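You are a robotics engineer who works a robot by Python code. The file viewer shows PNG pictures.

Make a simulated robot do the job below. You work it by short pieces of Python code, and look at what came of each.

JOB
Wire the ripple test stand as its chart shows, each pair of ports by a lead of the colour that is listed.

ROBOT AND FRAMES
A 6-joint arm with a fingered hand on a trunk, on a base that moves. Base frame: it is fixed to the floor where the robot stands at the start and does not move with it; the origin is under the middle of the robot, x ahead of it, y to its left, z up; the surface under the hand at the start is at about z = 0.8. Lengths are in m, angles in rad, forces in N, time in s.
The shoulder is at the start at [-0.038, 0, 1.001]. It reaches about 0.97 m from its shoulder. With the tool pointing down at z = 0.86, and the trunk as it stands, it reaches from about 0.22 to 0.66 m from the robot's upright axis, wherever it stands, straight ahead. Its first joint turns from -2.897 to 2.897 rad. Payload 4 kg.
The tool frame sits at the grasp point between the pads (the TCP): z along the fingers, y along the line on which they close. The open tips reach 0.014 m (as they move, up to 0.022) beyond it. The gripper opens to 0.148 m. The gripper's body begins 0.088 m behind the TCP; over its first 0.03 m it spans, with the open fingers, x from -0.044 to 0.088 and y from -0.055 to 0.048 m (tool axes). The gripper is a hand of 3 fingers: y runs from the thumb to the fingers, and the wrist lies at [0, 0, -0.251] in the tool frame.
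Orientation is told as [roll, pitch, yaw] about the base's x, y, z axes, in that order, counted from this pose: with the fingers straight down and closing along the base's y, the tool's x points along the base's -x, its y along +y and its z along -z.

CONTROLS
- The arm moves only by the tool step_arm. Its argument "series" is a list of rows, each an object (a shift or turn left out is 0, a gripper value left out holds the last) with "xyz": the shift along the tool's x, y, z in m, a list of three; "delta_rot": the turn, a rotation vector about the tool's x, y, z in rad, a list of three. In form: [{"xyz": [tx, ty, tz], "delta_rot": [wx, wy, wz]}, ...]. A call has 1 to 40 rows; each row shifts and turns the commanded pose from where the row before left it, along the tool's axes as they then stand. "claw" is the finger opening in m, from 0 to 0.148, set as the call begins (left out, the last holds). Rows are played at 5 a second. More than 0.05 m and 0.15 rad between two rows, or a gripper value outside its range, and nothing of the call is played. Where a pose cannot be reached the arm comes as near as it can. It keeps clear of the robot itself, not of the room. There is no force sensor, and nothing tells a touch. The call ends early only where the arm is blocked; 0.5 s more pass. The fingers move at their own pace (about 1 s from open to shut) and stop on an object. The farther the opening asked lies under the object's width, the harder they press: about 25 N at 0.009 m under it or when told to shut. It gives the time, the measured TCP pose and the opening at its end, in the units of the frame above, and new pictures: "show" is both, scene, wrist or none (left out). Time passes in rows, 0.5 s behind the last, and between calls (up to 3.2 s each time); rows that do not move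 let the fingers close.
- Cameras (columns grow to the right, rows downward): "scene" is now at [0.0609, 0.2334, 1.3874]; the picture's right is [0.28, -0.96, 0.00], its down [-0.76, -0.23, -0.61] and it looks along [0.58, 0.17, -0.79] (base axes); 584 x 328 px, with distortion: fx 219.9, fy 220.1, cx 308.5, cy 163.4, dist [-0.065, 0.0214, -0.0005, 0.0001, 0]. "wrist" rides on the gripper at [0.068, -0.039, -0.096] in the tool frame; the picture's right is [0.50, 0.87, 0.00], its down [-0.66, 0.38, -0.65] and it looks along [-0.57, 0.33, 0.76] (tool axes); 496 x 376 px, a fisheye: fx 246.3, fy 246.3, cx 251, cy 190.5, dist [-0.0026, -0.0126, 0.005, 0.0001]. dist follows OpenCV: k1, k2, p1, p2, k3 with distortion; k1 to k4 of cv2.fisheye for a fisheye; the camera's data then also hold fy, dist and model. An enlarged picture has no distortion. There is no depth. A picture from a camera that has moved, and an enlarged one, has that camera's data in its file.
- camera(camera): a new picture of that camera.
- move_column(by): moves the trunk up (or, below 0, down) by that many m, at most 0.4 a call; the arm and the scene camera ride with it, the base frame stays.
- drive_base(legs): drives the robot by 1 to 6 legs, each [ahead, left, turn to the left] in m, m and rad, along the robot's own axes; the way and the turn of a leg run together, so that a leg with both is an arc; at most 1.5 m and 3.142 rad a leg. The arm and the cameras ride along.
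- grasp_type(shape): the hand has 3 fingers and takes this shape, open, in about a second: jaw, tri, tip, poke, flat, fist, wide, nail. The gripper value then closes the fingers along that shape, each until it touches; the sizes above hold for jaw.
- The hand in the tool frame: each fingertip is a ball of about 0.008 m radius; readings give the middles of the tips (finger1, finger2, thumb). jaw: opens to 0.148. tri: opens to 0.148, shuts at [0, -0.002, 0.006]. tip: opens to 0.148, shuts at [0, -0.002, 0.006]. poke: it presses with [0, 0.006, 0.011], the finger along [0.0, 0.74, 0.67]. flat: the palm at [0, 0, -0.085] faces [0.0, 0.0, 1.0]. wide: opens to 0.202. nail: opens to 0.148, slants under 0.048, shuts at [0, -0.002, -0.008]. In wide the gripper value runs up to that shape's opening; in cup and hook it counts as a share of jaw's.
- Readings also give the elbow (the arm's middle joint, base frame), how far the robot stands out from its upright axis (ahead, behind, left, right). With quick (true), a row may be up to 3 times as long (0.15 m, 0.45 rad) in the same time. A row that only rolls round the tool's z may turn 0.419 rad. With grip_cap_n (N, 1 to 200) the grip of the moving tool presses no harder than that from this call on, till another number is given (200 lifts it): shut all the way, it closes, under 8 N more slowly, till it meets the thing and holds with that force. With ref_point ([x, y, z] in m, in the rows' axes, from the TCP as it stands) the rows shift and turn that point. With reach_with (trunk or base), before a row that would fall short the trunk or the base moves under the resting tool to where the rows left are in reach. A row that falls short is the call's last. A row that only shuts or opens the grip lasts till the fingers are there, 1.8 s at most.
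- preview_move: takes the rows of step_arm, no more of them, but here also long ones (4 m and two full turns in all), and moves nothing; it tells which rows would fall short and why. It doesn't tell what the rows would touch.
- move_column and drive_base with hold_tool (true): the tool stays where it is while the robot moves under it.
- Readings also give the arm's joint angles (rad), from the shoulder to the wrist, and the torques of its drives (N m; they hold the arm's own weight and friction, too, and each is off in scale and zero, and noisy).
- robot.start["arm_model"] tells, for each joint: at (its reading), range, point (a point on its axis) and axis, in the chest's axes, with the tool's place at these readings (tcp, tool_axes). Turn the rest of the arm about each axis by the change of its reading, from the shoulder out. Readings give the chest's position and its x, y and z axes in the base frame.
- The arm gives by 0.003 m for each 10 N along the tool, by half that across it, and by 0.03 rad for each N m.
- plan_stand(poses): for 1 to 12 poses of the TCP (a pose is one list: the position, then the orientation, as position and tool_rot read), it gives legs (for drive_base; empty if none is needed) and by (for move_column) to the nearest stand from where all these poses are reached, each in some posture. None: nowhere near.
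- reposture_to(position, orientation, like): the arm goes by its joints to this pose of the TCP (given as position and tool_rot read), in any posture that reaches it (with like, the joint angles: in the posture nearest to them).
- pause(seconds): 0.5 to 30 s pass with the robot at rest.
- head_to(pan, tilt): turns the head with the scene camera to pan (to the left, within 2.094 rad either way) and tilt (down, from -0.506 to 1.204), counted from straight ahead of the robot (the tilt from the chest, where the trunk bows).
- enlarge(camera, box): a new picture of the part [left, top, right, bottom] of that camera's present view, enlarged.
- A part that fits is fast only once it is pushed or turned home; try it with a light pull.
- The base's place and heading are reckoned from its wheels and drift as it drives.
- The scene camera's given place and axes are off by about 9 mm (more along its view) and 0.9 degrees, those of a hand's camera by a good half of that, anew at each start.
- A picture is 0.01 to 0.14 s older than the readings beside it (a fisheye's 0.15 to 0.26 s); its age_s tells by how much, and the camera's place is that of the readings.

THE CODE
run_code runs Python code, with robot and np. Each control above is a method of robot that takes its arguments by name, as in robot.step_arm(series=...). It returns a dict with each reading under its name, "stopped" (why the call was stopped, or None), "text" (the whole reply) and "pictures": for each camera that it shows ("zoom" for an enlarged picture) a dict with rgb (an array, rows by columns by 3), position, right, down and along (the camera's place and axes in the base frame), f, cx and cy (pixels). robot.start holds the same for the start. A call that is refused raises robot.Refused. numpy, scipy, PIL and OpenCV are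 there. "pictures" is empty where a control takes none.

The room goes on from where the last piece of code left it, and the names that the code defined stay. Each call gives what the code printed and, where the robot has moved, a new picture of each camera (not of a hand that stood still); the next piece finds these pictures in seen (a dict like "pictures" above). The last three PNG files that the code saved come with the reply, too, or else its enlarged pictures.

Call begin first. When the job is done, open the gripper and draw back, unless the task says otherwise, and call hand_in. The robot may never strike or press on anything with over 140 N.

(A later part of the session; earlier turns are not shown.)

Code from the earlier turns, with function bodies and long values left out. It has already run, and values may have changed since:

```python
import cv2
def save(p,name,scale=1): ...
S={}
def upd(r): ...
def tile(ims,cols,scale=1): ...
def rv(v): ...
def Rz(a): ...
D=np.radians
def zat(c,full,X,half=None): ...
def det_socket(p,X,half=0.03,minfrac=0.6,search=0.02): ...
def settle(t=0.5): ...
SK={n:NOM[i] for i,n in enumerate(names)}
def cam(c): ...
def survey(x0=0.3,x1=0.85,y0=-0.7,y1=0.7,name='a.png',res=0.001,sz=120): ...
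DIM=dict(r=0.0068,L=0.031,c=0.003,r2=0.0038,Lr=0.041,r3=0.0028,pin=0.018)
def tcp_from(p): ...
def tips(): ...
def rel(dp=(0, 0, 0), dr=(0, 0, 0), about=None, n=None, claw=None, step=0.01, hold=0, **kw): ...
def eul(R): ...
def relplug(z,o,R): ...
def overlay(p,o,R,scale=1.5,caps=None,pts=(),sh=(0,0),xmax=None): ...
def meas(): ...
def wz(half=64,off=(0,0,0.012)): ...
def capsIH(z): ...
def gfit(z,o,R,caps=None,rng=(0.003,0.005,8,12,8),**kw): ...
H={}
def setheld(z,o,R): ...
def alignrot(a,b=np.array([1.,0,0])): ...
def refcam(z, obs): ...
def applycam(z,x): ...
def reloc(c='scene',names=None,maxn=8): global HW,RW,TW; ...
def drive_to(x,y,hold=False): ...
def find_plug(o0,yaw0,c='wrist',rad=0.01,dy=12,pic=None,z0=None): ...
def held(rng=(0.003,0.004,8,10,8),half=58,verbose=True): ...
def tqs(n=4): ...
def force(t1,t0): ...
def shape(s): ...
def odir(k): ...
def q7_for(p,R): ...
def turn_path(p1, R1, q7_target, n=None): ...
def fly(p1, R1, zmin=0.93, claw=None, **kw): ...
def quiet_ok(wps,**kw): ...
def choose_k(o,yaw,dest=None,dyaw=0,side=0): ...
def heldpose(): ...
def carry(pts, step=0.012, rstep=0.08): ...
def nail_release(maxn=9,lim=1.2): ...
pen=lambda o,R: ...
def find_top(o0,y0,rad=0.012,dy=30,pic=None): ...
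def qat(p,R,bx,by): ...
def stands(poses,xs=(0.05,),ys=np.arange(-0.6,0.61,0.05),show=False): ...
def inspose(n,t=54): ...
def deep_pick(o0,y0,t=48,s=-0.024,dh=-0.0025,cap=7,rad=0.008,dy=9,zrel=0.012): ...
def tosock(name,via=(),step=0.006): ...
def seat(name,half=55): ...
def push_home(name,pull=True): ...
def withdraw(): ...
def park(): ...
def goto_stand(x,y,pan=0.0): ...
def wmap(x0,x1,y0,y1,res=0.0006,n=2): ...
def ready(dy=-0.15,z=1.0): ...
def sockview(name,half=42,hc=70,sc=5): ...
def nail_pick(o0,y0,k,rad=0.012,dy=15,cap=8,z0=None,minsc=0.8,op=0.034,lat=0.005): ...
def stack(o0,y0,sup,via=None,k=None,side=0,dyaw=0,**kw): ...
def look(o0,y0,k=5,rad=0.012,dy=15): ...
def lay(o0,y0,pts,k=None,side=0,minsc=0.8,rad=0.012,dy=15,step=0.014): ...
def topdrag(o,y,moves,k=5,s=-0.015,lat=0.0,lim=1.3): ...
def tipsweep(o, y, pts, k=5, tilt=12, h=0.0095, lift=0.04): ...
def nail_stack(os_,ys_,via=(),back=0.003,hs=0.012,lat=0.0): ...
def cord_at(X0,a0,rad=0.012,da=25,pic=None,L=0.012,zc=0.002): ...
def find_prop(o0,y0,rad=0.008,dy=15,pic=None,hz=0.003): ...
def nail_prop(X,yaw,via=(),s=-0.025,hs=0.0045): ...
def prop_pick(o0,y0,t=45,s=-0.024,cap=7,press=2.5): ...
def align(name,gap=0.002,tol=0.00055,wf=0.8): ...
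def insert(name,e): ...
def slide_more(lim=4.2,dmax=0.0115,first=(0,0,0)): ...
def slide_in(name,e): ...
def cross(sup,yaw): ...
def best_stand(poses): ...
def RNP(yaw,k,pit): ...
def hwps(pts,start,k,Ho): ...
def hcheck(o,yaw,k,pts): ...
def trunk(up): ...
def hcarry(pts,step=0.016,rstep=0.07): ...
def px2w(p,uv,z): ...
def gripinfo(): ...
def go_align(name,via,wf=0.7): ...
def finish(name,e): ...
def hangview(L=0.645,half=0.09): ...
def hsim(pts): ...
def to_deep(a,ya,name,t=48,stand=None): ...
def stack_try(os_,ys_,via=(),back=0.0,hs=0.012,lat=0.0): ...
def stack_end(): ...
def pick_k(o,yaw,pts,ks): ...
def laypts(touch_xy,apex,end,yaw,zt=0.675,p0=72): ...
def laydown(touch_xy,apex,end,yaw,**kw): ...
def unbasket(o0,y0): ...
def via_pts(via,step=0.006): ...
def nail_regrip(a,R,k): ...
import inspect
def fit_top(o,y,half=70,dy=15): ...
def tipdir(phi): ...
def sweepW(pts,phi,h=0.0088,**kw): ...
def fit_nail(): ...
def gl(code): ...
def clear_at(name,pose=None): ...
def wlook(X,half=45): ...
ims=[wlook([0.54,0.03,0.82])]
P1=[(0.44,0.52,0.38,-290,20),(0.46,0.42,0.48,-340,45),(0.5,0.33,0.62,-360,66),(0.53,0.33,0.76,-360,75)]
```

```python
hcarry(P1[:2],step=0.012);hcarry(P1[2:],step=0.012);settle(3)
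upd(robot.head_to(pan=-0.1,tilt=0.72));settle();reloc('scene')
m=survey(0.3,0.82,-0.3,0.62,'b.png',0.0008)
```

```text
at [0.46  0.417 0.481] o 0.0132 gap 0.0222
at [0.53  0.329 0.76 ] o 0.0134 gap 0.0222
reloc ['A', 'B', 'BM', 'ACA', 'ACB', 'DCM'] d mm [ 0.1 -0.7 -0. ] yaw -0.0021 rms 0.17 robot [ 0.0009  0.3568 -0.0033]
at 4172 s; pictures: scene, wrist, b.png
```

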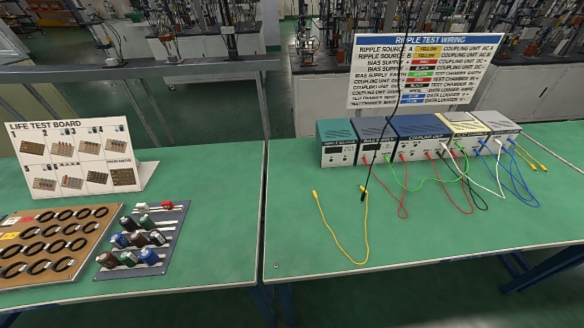

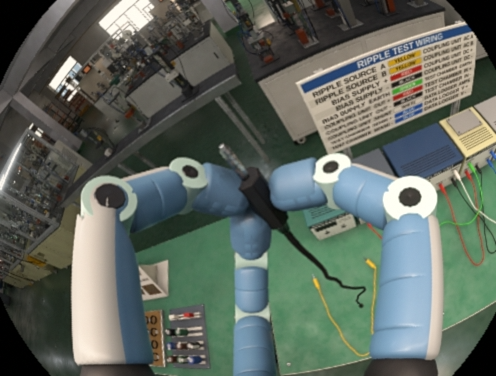

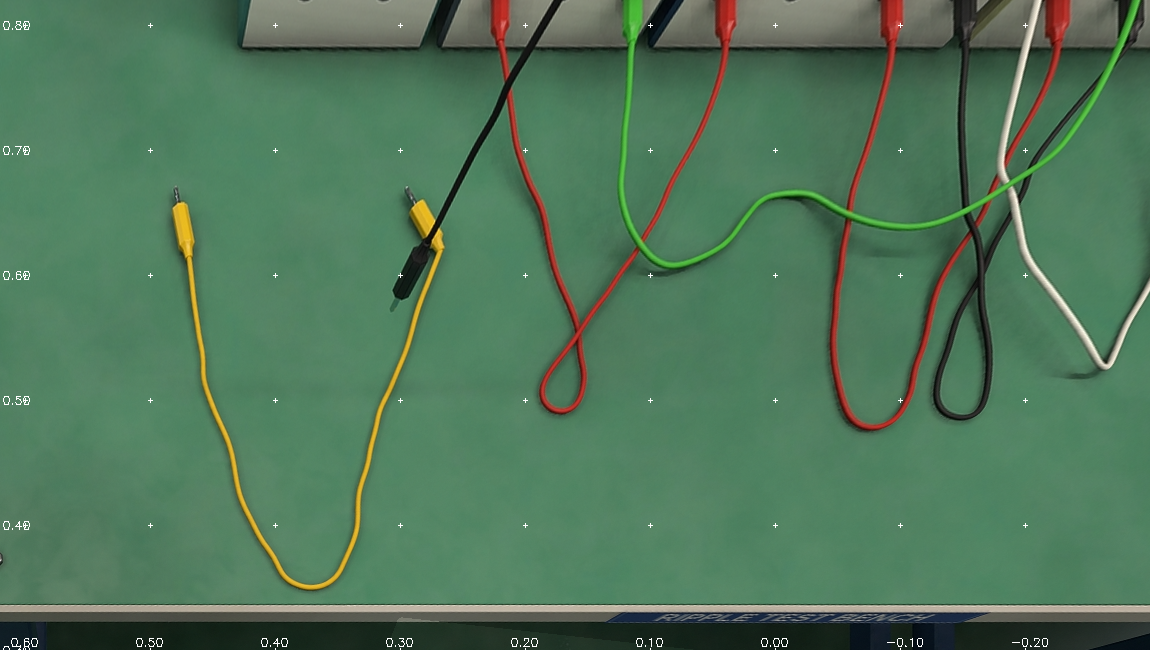

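```python
drive_to(0.06,0.47);settle(2);reloc('scene')
def shift360(L,d): return [tuple(p_[:3])+(p_[3]+d,)+tuple(p_[4:]) for p_ in L]
H0,A_,B_=laypts((0.70,0.56),(0.36,0.48),(0.665,0.478),7)
H0,A_,B_=[shift360(L,-360) for L in (H0,A_,B_)]
print(hsim(H0+A_+B_))
```

```text
robot [0.0603 0.4719 0.0017] [0.537, 0.3, 0.342, 0.26]
reloc ['A', 'B', 'BM', 'ACA', 'ACB', 'DCM'] d mm [-0.   1.4  0. ] yaw 0.0002 rms 0.14 robot [0.0604 0.4706 0.0015]
sim ok True res 0.0 margins [2.6929 0.7689 0.1907 2.6773 1.1077 0.2966] jump 0.07 qend [-0.0107  0.791   0.      1.285  -0.0023  0.8995  2.5083]
q6 min 0.49 q7 2.41 2.71
True
at 4178 s; pictures: scene, wrist, 7869_zoom.png, 7870_zoom.png, 7871_zoom.png
```

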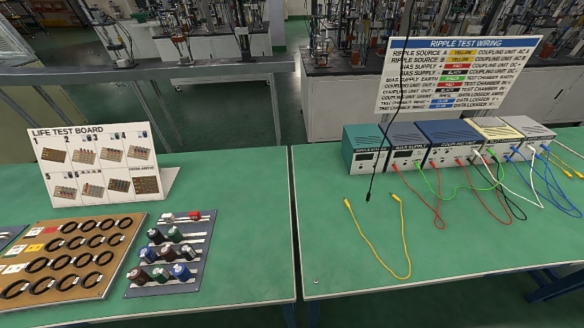

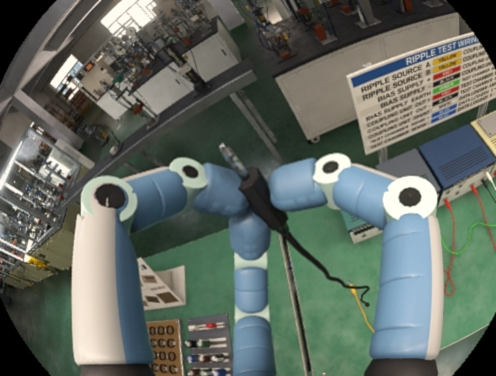

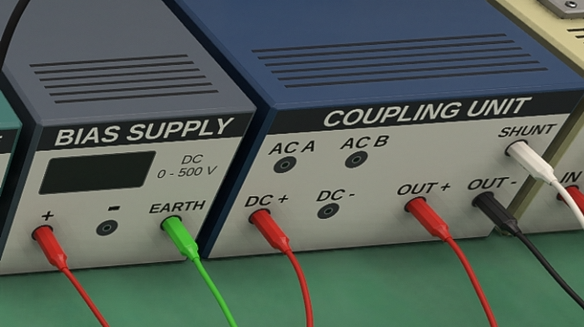

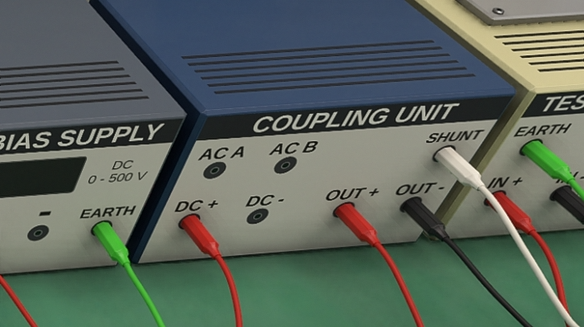

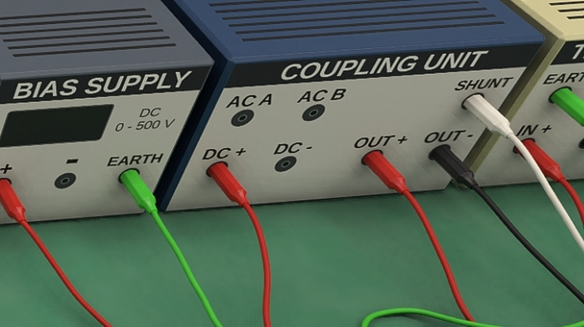

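```python
hcarry(H0,step=0.007);settle(3);hcarry(A_,step=0.005);hcarry(B_[:-1]+[(0.655,0.505,0.035,-353,0)],step=0.011)
o,y,inf=find_plug([0.657,0.476],8,rad=0.012,dy=12);print(o,y,inf);SUP=(o,y);A=S['ov']
a,R,im=fit_nail();save(tile([A,im],2),'a.png',0.8)
m=survey(0.3,0.82,0.1,0.68,'b.png',0.0008)
```

```text
at [0.702 0.558 0.699] o 0.013 gap 0.0226
at [0.59  0.533 0.614] o 0.013 gap 0.0226
at [0.652 0.504 0.035] o 0.0134 gap 0.0232
[0.6518 0.4761 0.8065] 11.02144924463379 {'sc': np.float64(1.89), 'dz': np.float64(-0.1), 'pitch': np.float64(-0.8)}
H [0.6524 0.5042 0.8419] 7.1 tips z 0.8433 tcp z 0.8334 fit [0.6489 0.5053 0.8405] [ 6.3 -0.   6.5] 1.29
at 4212 s; pictures: scene, wrist, a.png, b.png
```

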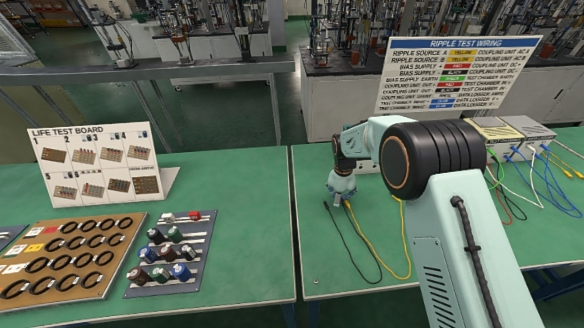

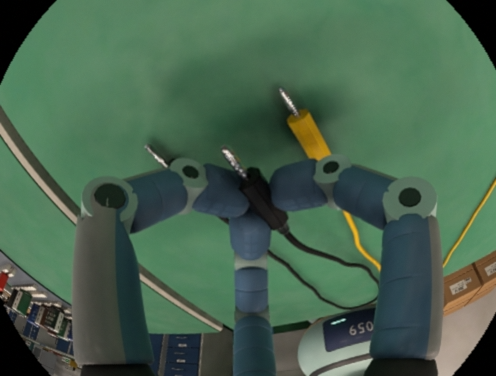

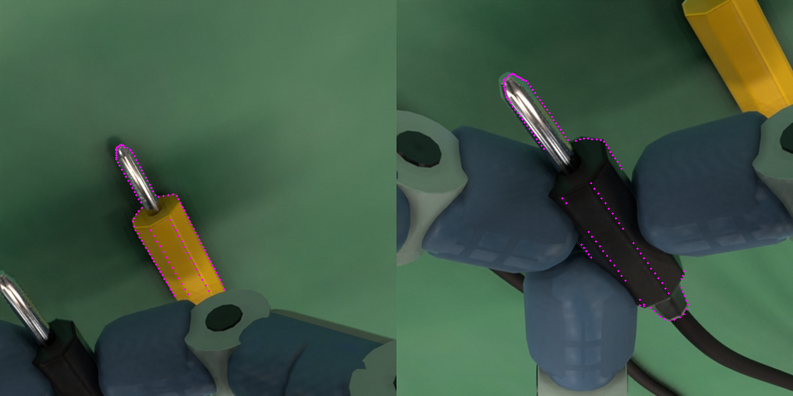

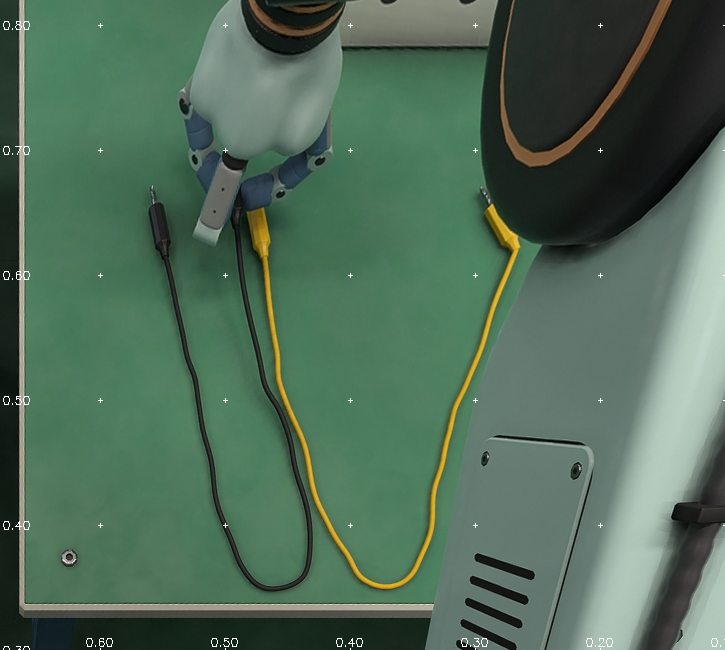

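```python
pc,Rc=meas();H['o']=H['o']+Rc.T@np.array([-0.0028,0.0005,0]);S['pit']=0
stack_try(SUP[0],SUP[1]-360,via=[(0.655,0.478,0.03,-350)])
a,R,im=fit_top(SUP[0],SUP[1]);save(im,'b.png',0.7)
```

```text
carried [0.6526 0.4768 0.8279] o 0.0135 gap 0.0232
stack at [0.6526 0.4763 0.8175] 10.8 target [0.6518 0.4761 0.8065]
top [0.6533 0.4754 0.8173] [ 2.   0.7 11.3] 1.36 centre vs support s,lat,h [ 1.4 -1.  11. ]
at 4223 s; pictures: scene, wrist, a.png, b.png
```

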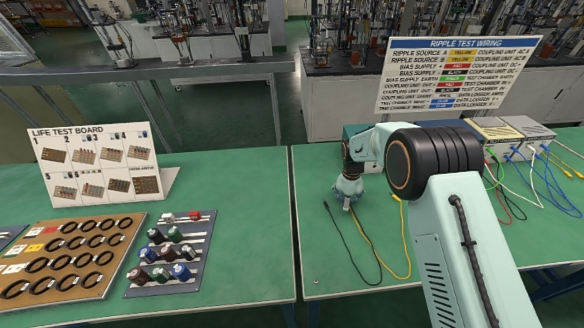

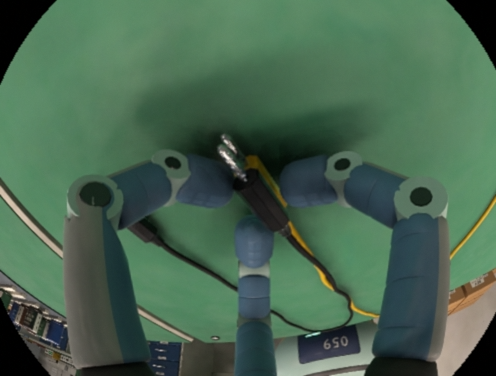

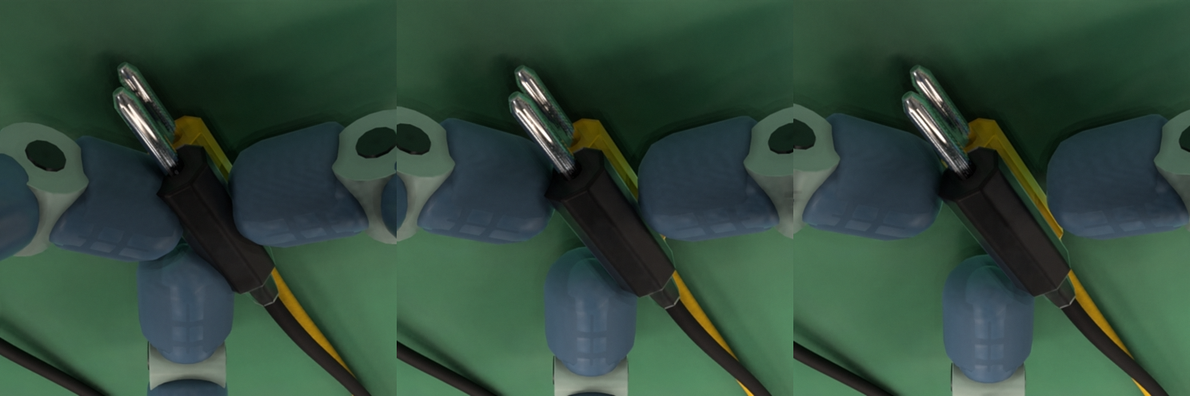

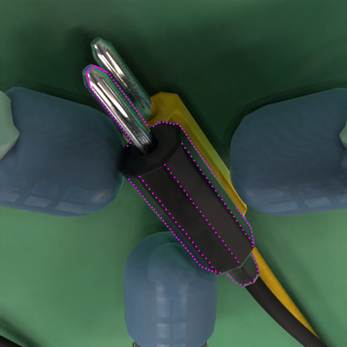

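```python
a,ya=stack_end()
to_deep(a,ya,'BM');sc=deep_pick(a,ya,dh=-0.004);print(gripinfo());clear_at('BM')
```

```text
top [0.6555 0.4761 0.8178] [ 2.5 -1.5 10.8] sc 1.59
chest [0.0131 0.4734 0.885 ]
[[1.35, 0.06, 0.6], [1.19, 0.06, -0.1], [1.17, 0.0, -0.05], [1.16, 0.06, 0.55]]
robot [ 0.0596  0.6015 -0.0025] [0.536, 0.312, 0.344, 0.26]
reloc ['A', 'B'] d mm [-0.7 -1.   0. ] yaw 0.0014 rms 0.04 robot [ 0.0607  0.6037 -0.0039]
top [0.6566 0.4763 0.8177] [ 3.4  0.1 11.4] sc 1.68
around z 0.8245 tiph [0.0323 0.0165 0.0154] rho [0.0143 0.0132 0.0155] tz [0.0035 0.0029 0.0039] o 0.0218 tq [-12.25, -5.1] -0.03 tilt 48.1
closed z 0.8234 tiph [0.0315 0.0154 0.0143] rho [0.0142 0.0132 0.0155] tz [0.0029 0.0029 0.0039] o 0.0222 tq [-12.46, -4.82] 0.06 tilt 48.0
held [0.658  0.4753 0.8267] [ 1.7  8.4 12.5] sc 1.30 side s,y,h [-26.4  -9.2  -1.6 -26.   13.8  -2.6] top [-15.9   2.   13.8] o 0.0176
(np.float64(-0.0020337882868814014), np.float64(-0.026195383371511116))
[0.769 0.192 0.861] [0.749 0.191 0.912] table 0.049 panel 0.005 plug 0.033 BP
[0.757 0.18  0.844] [0.711 0.155 0.856] table 0.033 panel 0.016 plug 0.008 BE
[0.758 0.205 0.844] [0.712 0.23  0.856] table 0.032 panel 0.016 plug 0.003 BP
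cam [0.7065 0.2609 0.9318] tilt 56.29353695833031
at 4262 s; pictures: scene, wrist, b.png, a.png
```

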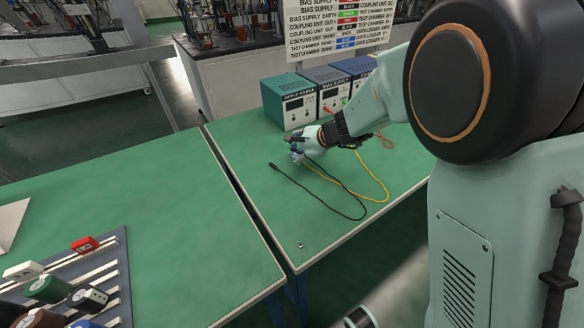

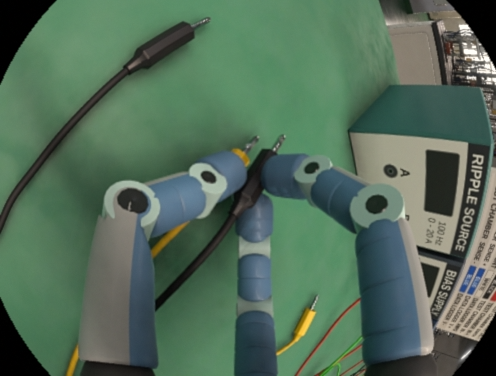

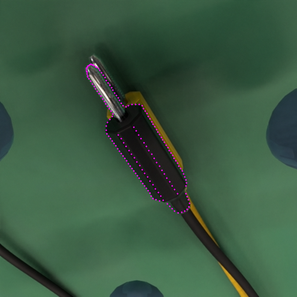

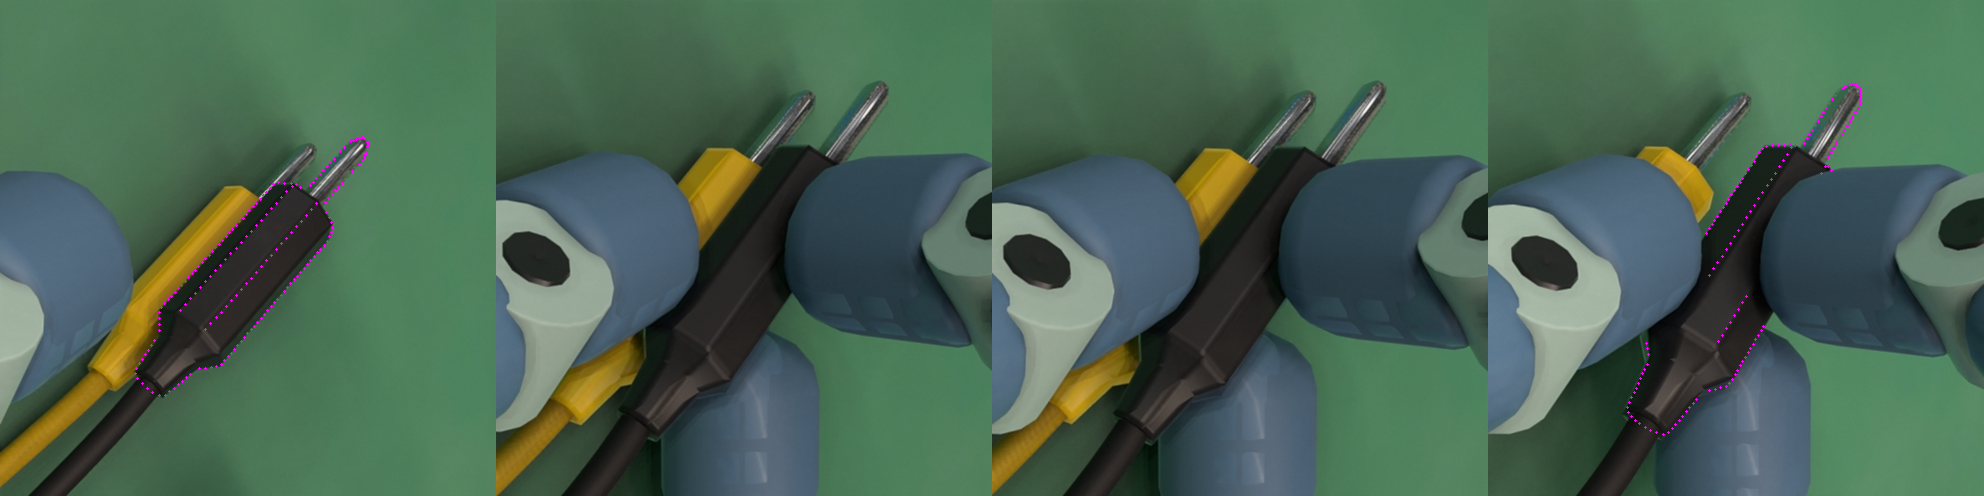

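```python
rel([0,0,0.02],step=0.004);settle(1);o,R,sc=held(rng=(0.003,0.004,8,10,12));print(gripinfo())
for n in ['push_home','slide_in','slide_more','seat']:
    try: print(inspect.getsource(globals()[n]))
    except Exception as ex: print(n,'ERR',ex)
clear_at('BM');save(S['ov'],'a.png',0.7)
```

```text
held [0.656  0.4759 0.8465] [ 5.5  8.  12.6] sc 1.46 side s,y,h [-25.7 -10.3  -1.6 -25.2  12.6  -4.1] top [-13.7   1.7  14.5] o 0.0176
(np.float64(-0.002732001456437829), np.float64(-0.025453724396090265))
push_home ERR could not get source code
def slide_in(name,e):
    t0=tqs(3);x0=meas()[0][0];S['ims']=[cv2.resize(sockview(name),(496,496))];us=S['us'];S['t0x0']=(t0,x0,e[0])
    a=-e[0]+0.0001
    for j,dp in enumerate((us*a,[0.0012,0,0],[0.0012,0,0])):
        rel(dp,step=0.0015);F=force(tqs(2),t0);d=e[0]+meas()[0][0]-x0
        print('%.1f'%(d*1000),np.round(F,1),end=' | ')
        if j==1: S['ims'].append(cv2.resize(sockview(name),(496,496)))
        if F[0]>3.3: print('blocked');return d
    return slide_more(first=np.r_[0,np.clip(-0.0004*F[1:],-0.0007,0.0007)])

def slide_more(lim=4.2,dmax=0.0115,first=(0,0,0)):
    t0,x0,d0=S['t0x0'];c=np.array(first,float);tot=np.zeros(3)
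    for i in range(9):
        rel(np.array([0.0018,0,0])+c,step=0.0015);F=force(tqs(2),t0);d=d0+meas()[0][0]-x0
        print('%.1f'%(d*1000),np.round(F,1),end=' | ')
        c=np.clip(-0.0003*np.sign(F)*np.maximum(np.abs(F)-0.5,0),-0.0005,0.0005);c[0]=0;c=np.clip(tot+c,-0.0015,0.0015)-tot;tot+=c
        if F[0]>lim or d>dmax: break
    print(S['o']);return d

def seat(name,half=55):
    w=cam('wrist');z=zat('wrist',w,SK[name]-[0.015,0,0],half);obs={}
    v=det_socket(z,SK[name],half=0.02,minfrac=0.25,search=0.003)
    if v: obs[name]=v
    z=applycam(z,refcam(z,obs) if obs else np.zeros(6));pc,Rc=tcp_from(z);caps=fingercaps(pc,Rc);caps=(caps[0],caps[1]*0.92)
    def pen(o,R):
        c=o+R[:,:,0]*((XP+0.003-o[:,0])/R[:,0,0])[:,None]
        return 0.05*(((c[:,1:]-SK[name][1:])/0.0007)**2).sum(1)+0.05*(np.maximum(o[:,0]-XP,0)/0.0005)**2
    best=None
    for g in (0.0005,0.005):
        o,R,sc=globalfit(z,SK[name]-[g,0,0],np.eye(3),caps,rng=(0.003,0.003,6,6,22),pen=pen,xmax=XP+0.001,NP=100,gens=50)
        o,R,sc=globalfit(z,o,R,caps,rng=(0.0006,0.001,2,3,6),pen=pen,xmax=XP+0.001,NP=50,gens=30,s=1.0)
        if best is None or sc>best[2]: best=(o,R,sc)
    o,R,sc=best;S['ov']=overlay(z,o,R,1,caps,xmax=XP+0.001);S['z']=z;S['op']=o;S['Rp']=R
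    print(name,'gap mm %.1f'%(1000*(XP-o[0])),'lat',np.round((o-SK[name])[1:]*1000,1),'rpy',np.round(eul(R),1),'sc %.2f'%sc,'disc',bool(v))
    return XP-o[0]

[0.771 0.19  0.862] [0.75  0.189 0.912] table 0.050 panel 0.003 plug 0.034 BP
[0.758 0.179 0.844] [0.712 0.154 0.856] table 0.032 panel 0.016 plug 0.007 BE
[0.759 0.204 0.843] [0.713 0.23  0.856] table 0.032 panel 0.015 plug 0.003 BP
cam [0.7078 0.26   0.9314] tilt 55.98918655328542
at 4265 s; pictures: scene, wrist, a.png
```

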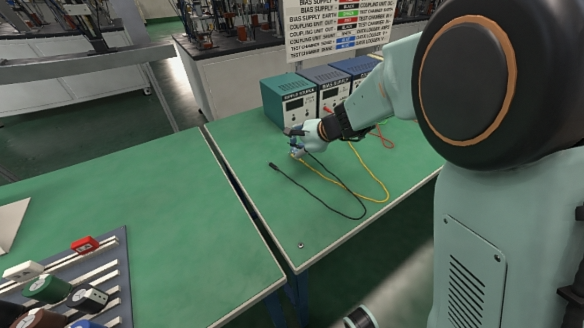

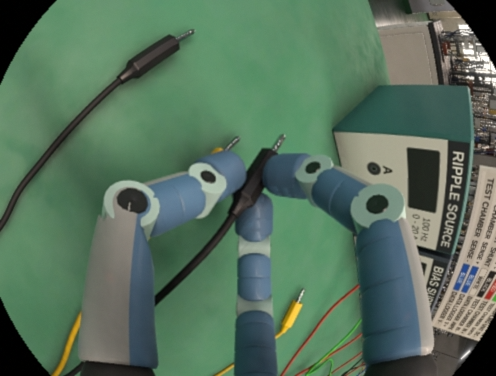

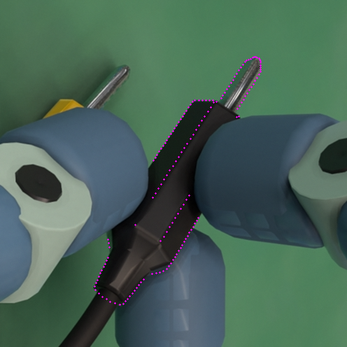

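```python
e=go_align('BM',via=[(0.665,0.43,0.885,5),(0.68,0.29,0.895,0),(0.72,0.19,0.885,0),(0.735,0.19,0.86,0)],wf=1.0)
```

```text
grip h -2.7 s -25.5
held [0.666  0.4313 0.8853] [5.6 0.2 5.4] sc 1.40 side s,y,h [-25.7 -10.4  -1.6 -25.   12.5  -4.2] top [-14.1   2.8  14. ] o 0.0175
held [0.68   0.2878 0.8955] [ 3.4  1.  -1.3] sc 1.46 side s,y,h [-25.2 -10.8  -2.7 -25.   12.2  -4.4] top [-14.2   2.   13.6] o 0.0175
held [0.7196 0.1915 0.8851] [ 4.5  1.5 -1. ] sc 1.18 side s,y,h [-24.8 -11.2  -2.9 -25.   11.7  -5.1] top [-15.    1.3  12.7] o 0.0172
held [0.7369 0.1892 0.8599] [ 5.5 -2.1  1.6] sc 1.17 side s,y,h [-25.9  -9.6  -1.6 -25.   13.8  -4.4] top [-14.2   3.4  13. ] o 0.0172
held [0.7377 0.1902 0.846 ] [ 4.4  1.9 -1.3] sc 1.19 side s,y,h [-25.1 -10.4  -2.8 -24.9  13.   -5. ] top [-14.2   2.5  12.4] o 0.0172
e[-13.1   1.5   2.4] p[-6.5 -7.3] r146 df3.9 py[-1.  1.] | e[-1.7  0.1  0.8] p[-1.2 -0.7] r152 df-1.5 py[ 9. -9.] | e[-1.7  0.4  1.1] p[-0.9 -0.4] r153 df0.0 py[10. -9.] 9
at 4293 s; pictures: scene, wrist, a.png
```

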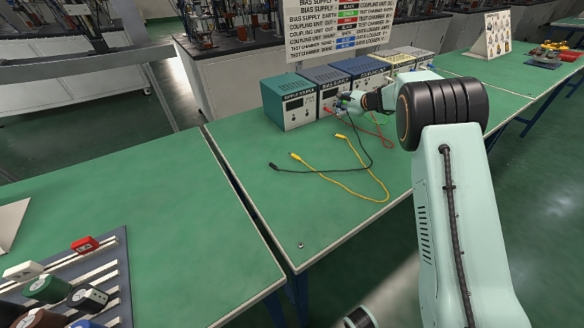

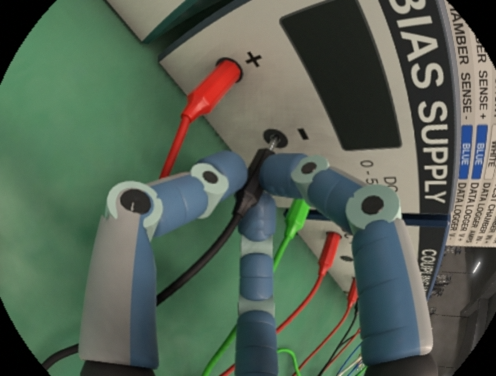

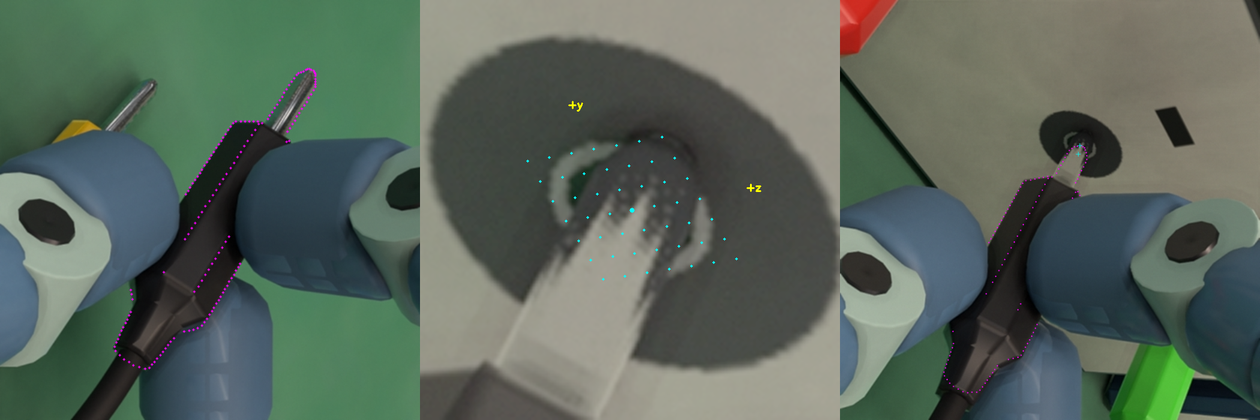

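```python
t0=tqs(3);rel([-0.003,0,0],step=0.002);settle();print('force change',force(tqs(3),t0))
z=wz(58);pc,Rc=tcp_from(z);caps=capsIH(z);ims=[]
print('H',H['o'],eul(Rc@H['R']),pc+Rc@H['o'])
print('tips',pc+tips()@Rc.T)
save(np.hstack([cv2.resize((255*(z['rgb']/255.)**0.6).astype(np.uint8),(700,700)),sockview('BM')]),'a.png')
```

```text
force change [-1.1744 -0.0118 -0.1628]
H [0.0046 0.0053 0.0266] [ 1.8419  9.7997 -9.2155] [0.7661 0.1908 0.8466]
tips [[0.7493 0.1933 0.8621]
 [0.7404 0.1825 0.8467]
 [0.7414 0.2058 0.8458]]
at 4297 s; pictures: scene, wrist, a.png
```

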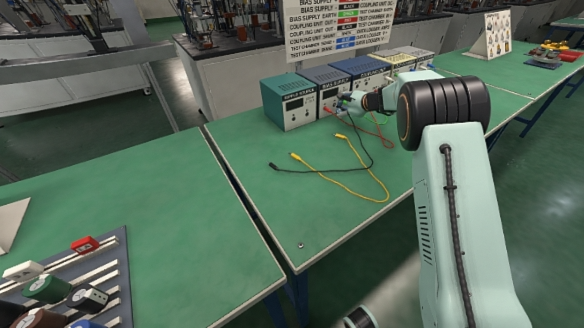

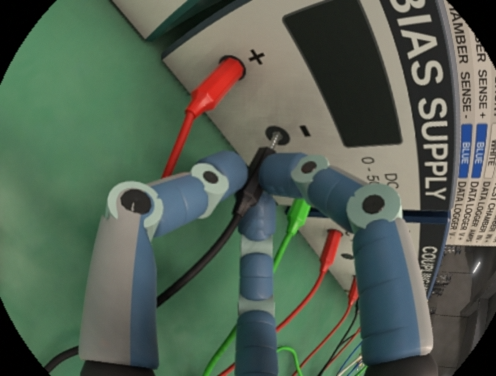

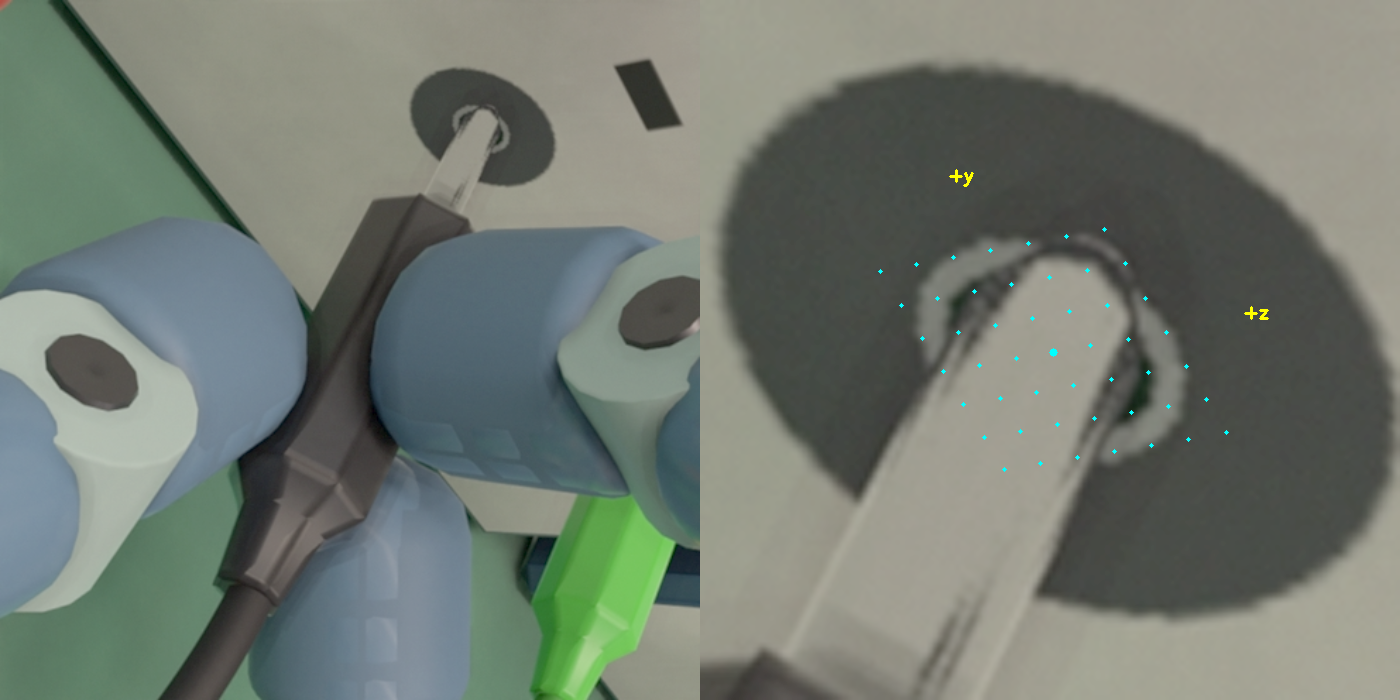

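```python
rel([-0.004,0,0],step=0.002);settle()
_gfit=gfit
def gfit_dark(z,o,R,caps=None,rng=(0.003,0.005,8,12,8),**kw):
    z=dict(z);z['rgb']=(255*(z['rgb']/255.)**0.55).astype(np.uint8)
    for k_ in [k_ for k_ in z if k_ not in ('rgb','position','right','down','along','f','cx','cy','age_s','fy','dist','model')]: z.pop(k_)
    pc,Rc=tcp_from(z);T=pc+tips()@Rc.T;m=T[1:].mean(0)
    def pen(o,R):
        ax=R[:,:,0];ey=np.cross([0,0,1],ax);ey/=np.linalg.norm(ey,axis=1,keepdims=True)
        return 0.05*((((m-o)*ey).sum(1))/0.0012)**2
    return _gfit(z,o,R,caps,rng=rng,pen=pen,**kw)
z=wz(58);pc,Rc=tcp_from(z);caps=capsIH(z);T=pc+tips()@Rc.T;m=T[1:].mean(0);ims=[];res=[]
for dy,dp in ((0,0),(4,-4),(-4,4)):
    R1=Rz(D(dy))@rv([0,D(dp),0])@rv([D(4),0,0]);o1=m+[0,0,0.003]+0.025*R1[:,0]
    o,R,sc=gfit_dark(z,o1,R1,caps,rng=(0.003,0.004,8,10,20));res.append((sc,o,R));print(o,np.round(eul(R),1),round(sc,2),np.round(relplug(z,o,R)*1000,1).tolist())
    zb=dict(z);zb['rgb']=(255*(z['rgb']/255.)**0.55).astype(np.uint8);ims.append(overlay(zb,o,R,1,caps))
save(tile(ims,3),'a.png');print(DIM)
```

```text
[0.7609 0.1953 0.8497] [ 2.7  2.8 -2.1] 1.18 [[-16.9, 0.8, 12.5], [-24.7, -11.1, -2.8], [-24.4, 12.2, -4.8]]
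[0.7609 0.1953 0.8497] [ 2.7  2.8 -2.1] 1.17 [[-16.9, 0.8, 12.5], [-24.6, -11.1, -2.8], [-24.4, 12.2, -4.8]]
[0.7609 0.1952 0.8497] [ 2.8  2.8 -2.2] 1.2 [[-16.9, 0.8, 12.5], [-24.7, -11.1, -2.8], [-24.4, 12.2, -4.8]]
{'r': 0.00653, 'L': 0.0301, 'c': 0.003, 'r2': 0.004, 'Lr': 0.0401, 'r3': 0.003, 'pin': 0.0182, 'tc': 0.0022, 'tr': 0.0009, 'rp': 0.0019}
at 4299 s; pictures: scene, wrist, a.png
```

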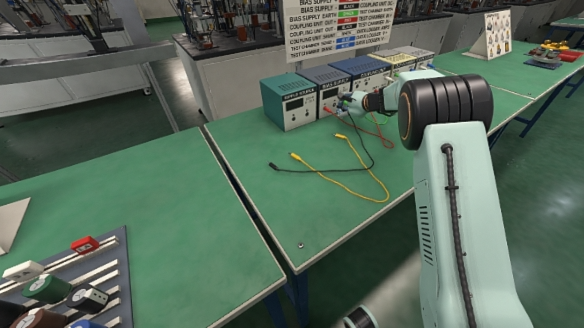

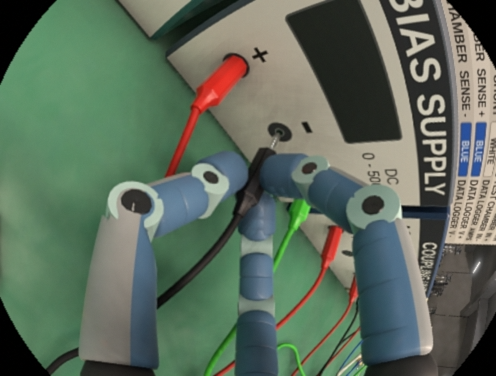

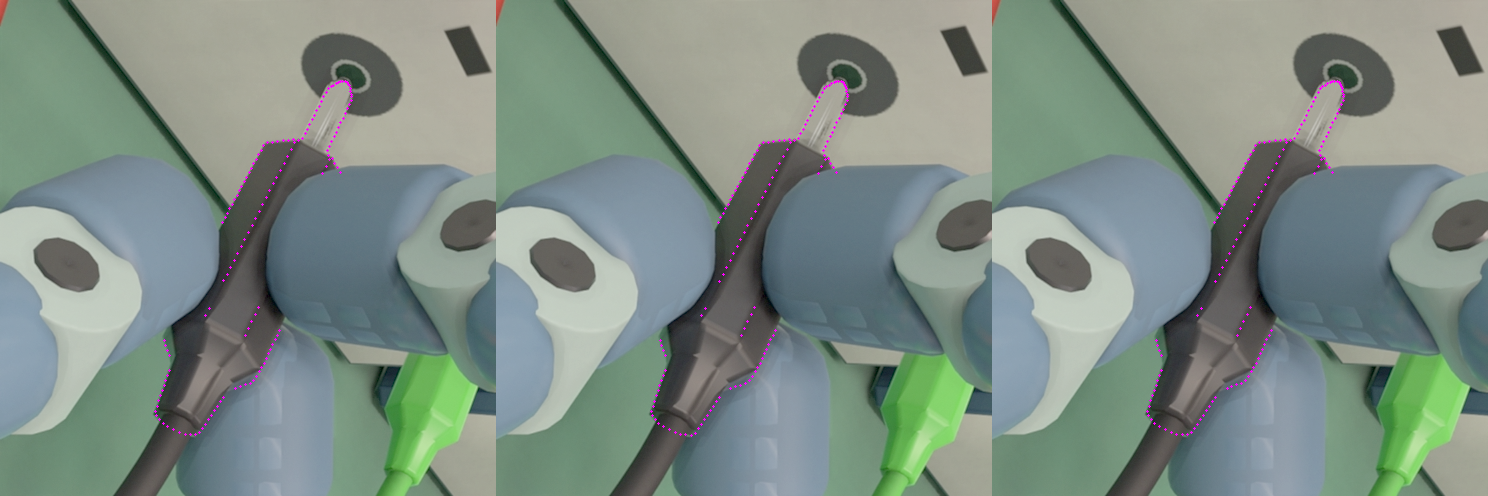

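```python
setheld(z,res[2][1],res[2][2])
def align_dark(name,wf=0.8):
    global gfit
    gfit=gfit_dark
    try: e=align(name,wf=wf)
    finally: gfit=_gfit
    save(np.hstack([sockview(name),cv2.resize(S['ov'],(700,700))]),'a.png',0.7);return e
e=align_dark('BM')
```

```text
e[-6.8  3.6  3.6] p[-1.4 -2. ] r148 df1.2 py[ 3. -2.] | e[-2.4  0.1 -0.4] p[-1.1 -1.8] r151 df0.3 py[-1.  1.] | e[-2.2  2.3  2.4] p[1.2 1.1] r149 df1.3 py[-4.  5.] 9
at 4308 s; pictures: scene, wrist, a.png
```

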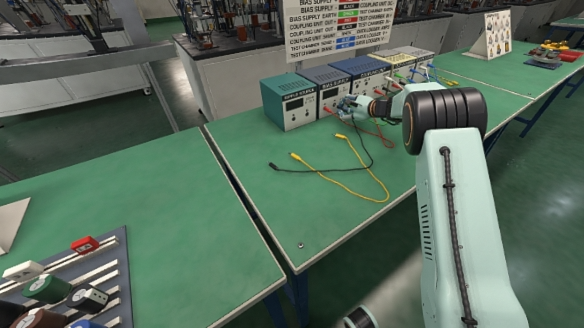

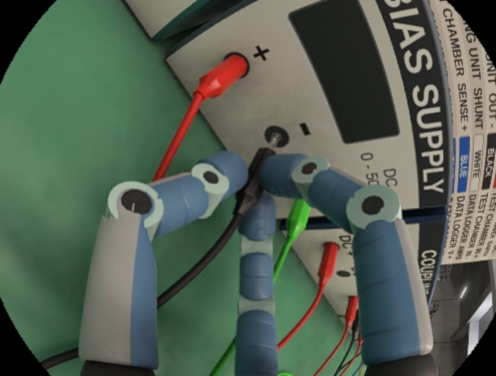

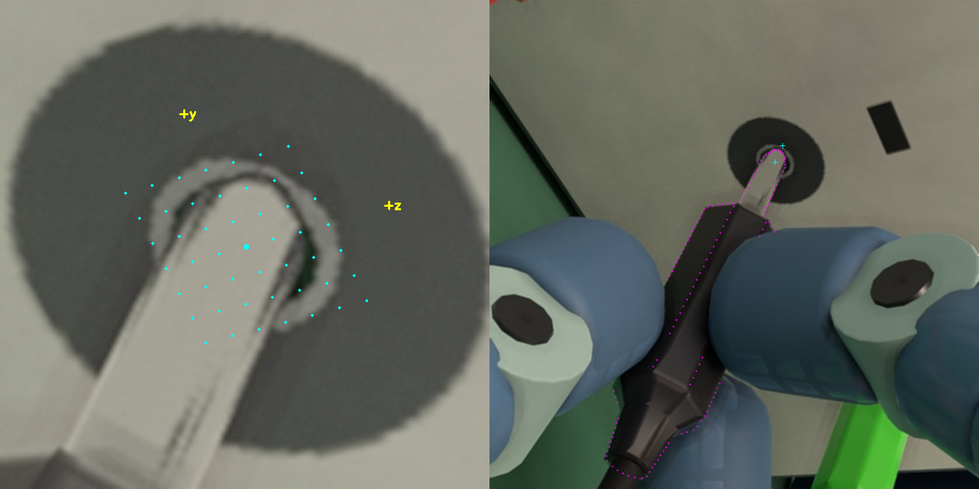

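```python
setheld(z,res[2][1],res[2][2]);Hfix=(H['o'].copy(),H['R'].copy())
def tipnow(name):
    w=cam('wrist');zs=zat('wrist',w,SK[name],45);v=det_socket(zs,SK[name],half=0.02,minfrac=0.4,search=0.005)
    if v: zs=applycam(zs,refcam(zs,{name:v}))
    pc,Rc=tcp_from(zs);R=Rc@H['R'];tip=pc+Rc@H['o']+DIM['pin']*R[:,0];e=tip-SK[name]
    us=SK[name]-zs['position'];us/=us[0];S['us']=us
    print('e',np.round(e*1000,1),'p',np.round((e-us*e[0])[1:]*1000,1),'rpy',np.round(eul(R),1),bool(v));return e,R,tip
e,R,tip=tipnow('BM')
rel([-0.005,0,0],step=0.002);settle();e,R,tip=tipnow('BM')
ang=alignrot(R[:,0],rv([0,D(1),0])@Rz(D(-1))[:,0]);print(np.degrees(ang))
rel([0,0,0],ang,about=tip,step=0.003);settle();e,R,tip=tipnow('BM')
rel(-0.004*S['us']-e,step=0.002);settle();e,R,tip=tipnow('BM')
save(np.hstack([sockview('BM'),cv2.resize((255*(wz(58)['rgb']/255.)**0.6).astype(np.uint8),(700,700))]),'a.png',0.8)
```

```text
e [-2.9  2.7  3.4] p [1.2 1.7] rpy [ 2.9 -5.2  4.7] True
e [-7.9  2.6  3.2] p [-1.5 -1.3] rpy [ 2.9 -5.1  4.8] True
[ 0.0042  6.074  -5.8353]
e [-8.2  3.   3.1] p [-2.6 -2.9] rpy [ 3.   0.9 -0.8] True
e [-4.4  3.2  3.5] p [0.2 0.1] rpy [ 3.   0.9 -0.8] True
at 4312 s; pictures: scene, wrist, a.png
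```

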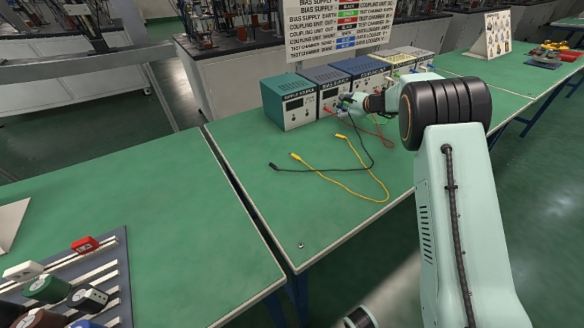

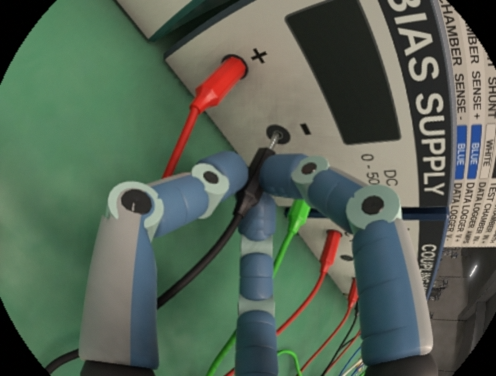

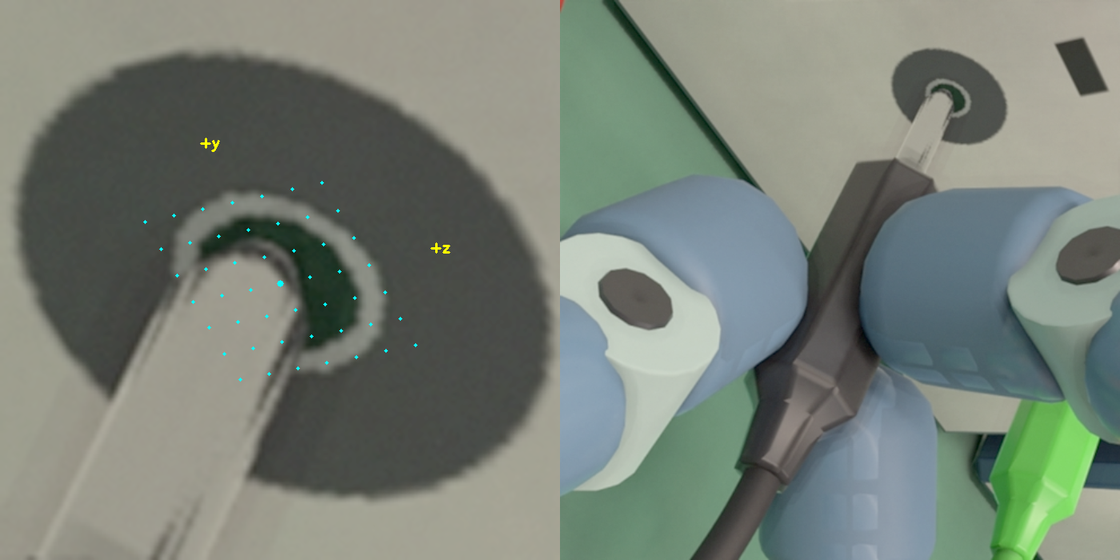

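```python
rel(0.0018*S['us']+[0,-0.0006,0],step=0.002);settle();e,R,tip=tipnow('BM')
save(sockview('BM'),'a.png',0.7)
```

```text
e [-2.1  1.6  1.8] p [0.1 0.2] rpy [ 2.8  0.9 -0.8] True
at 4314 s; pictures: scene, wrist, a.png
```

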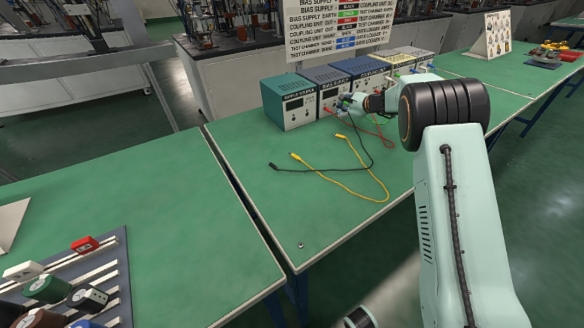

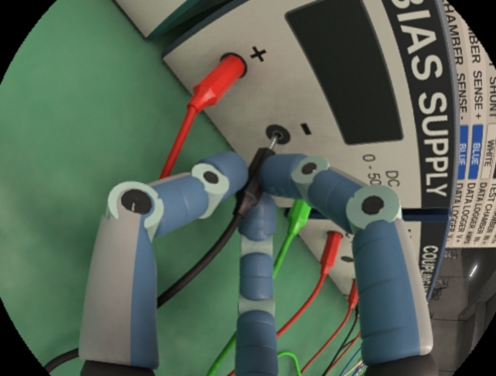

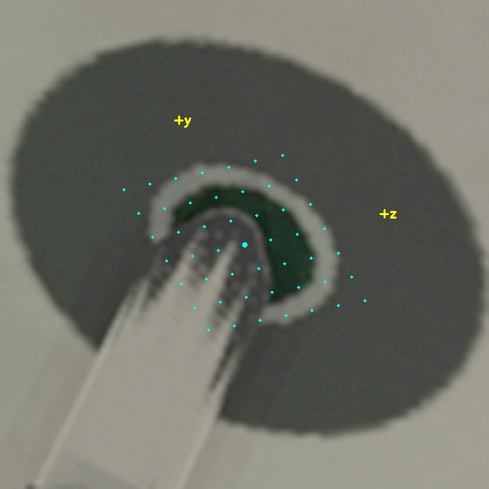

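```python
rel([0,-0.0006,0.0001],step=0.002);settle();e,R,tip=tipnow('BM');finish('BM',e)
```

```text
e [-1.9  0.2  1.8] p [-1.1  0.4] rpy [ 2.9  0.8 -0.9] True
-0.7 [-0.7  0.4  0.2] | 1.5 [-0.2  0.3  0.1] | 2.9 [0.3 0.1 0.3] | 3.7 [-0.3  0.2  0.2] | 4.7 [-0.3  0.5  0.2] | 6.5 [0.  1.2 0.1] | 8.5 [1.4 0.4 0.2] | 10.3 [ 2.2 -0.1 -0.1] | 11.4 [1.7 0.2 0.1] | 12.8 [ 4.3 -0.9  0.5] | 0.0134
BM gap mm 5.7 lat [-0.2 -0.2] rpy [ 7.6  0.2 -0.2] sc 1.33 disc True
regrip [-2.1  0.1  1.1] 0.0072 [0.0057 0.0102 0.013 ] [[-30.6, 1.1, 10.1], [-34.7, -8.8, 1.1], [-34.9, 11.1, -2.5]]
push [(2.3, 7.4), (2.8, 7.9), (3.8, 6.9), (5.9, 7.3), (6.2, 7.2), (6.8, 9.9), (7.3, 13.4)]
pull [(6.8, 4.7), (6.4, 3.8), (5.1, 1.4), (4.7, -1.5)]
BM gap mm -0.1 lat [ 0.2 -0.3] rpy [ 5.7 -0.4 -1.3] sc 1.27 disc True
['AMP', 'BE', 'BM', 'BP', 'DCP', 'IM', 'IP', 'OM', 'OP', 'SH', 'SM', 'SP', 'TE', 'VM', 'VP']
at 4365 s; pictures: scene, wrist, a.png
```

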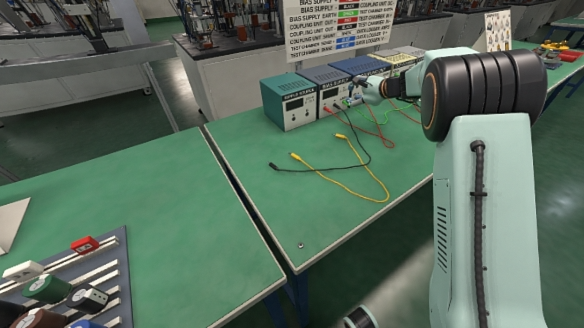

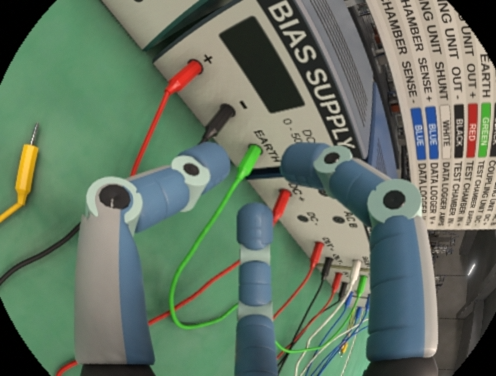

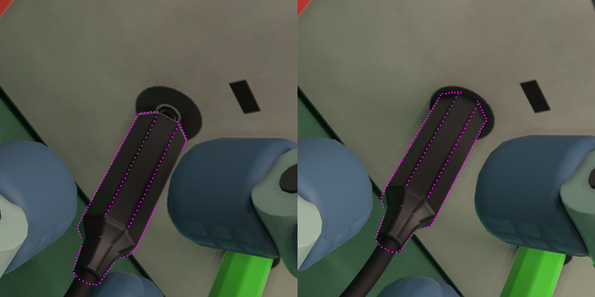

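```python
ready();goto_stand(0.06,0.42,-0.1);park();shape('nail')
m=survey(0.3,0.82,-0.1,0.68,'a.png',0.0007)
```

```text
robot [ 0.0643  0.4199 -0.0009] [0.435, 0.312, 0.362, 0.26]
reloc ['A', 'B', 'ACA', 'DCM'] d mm [ 0.1 -1.3 -0. ] yaw -0.0051 rms 0.18 robot [0.0631 0.4174 0.0042]
at 4377 s; pictures: scene, wrist, a.png
```

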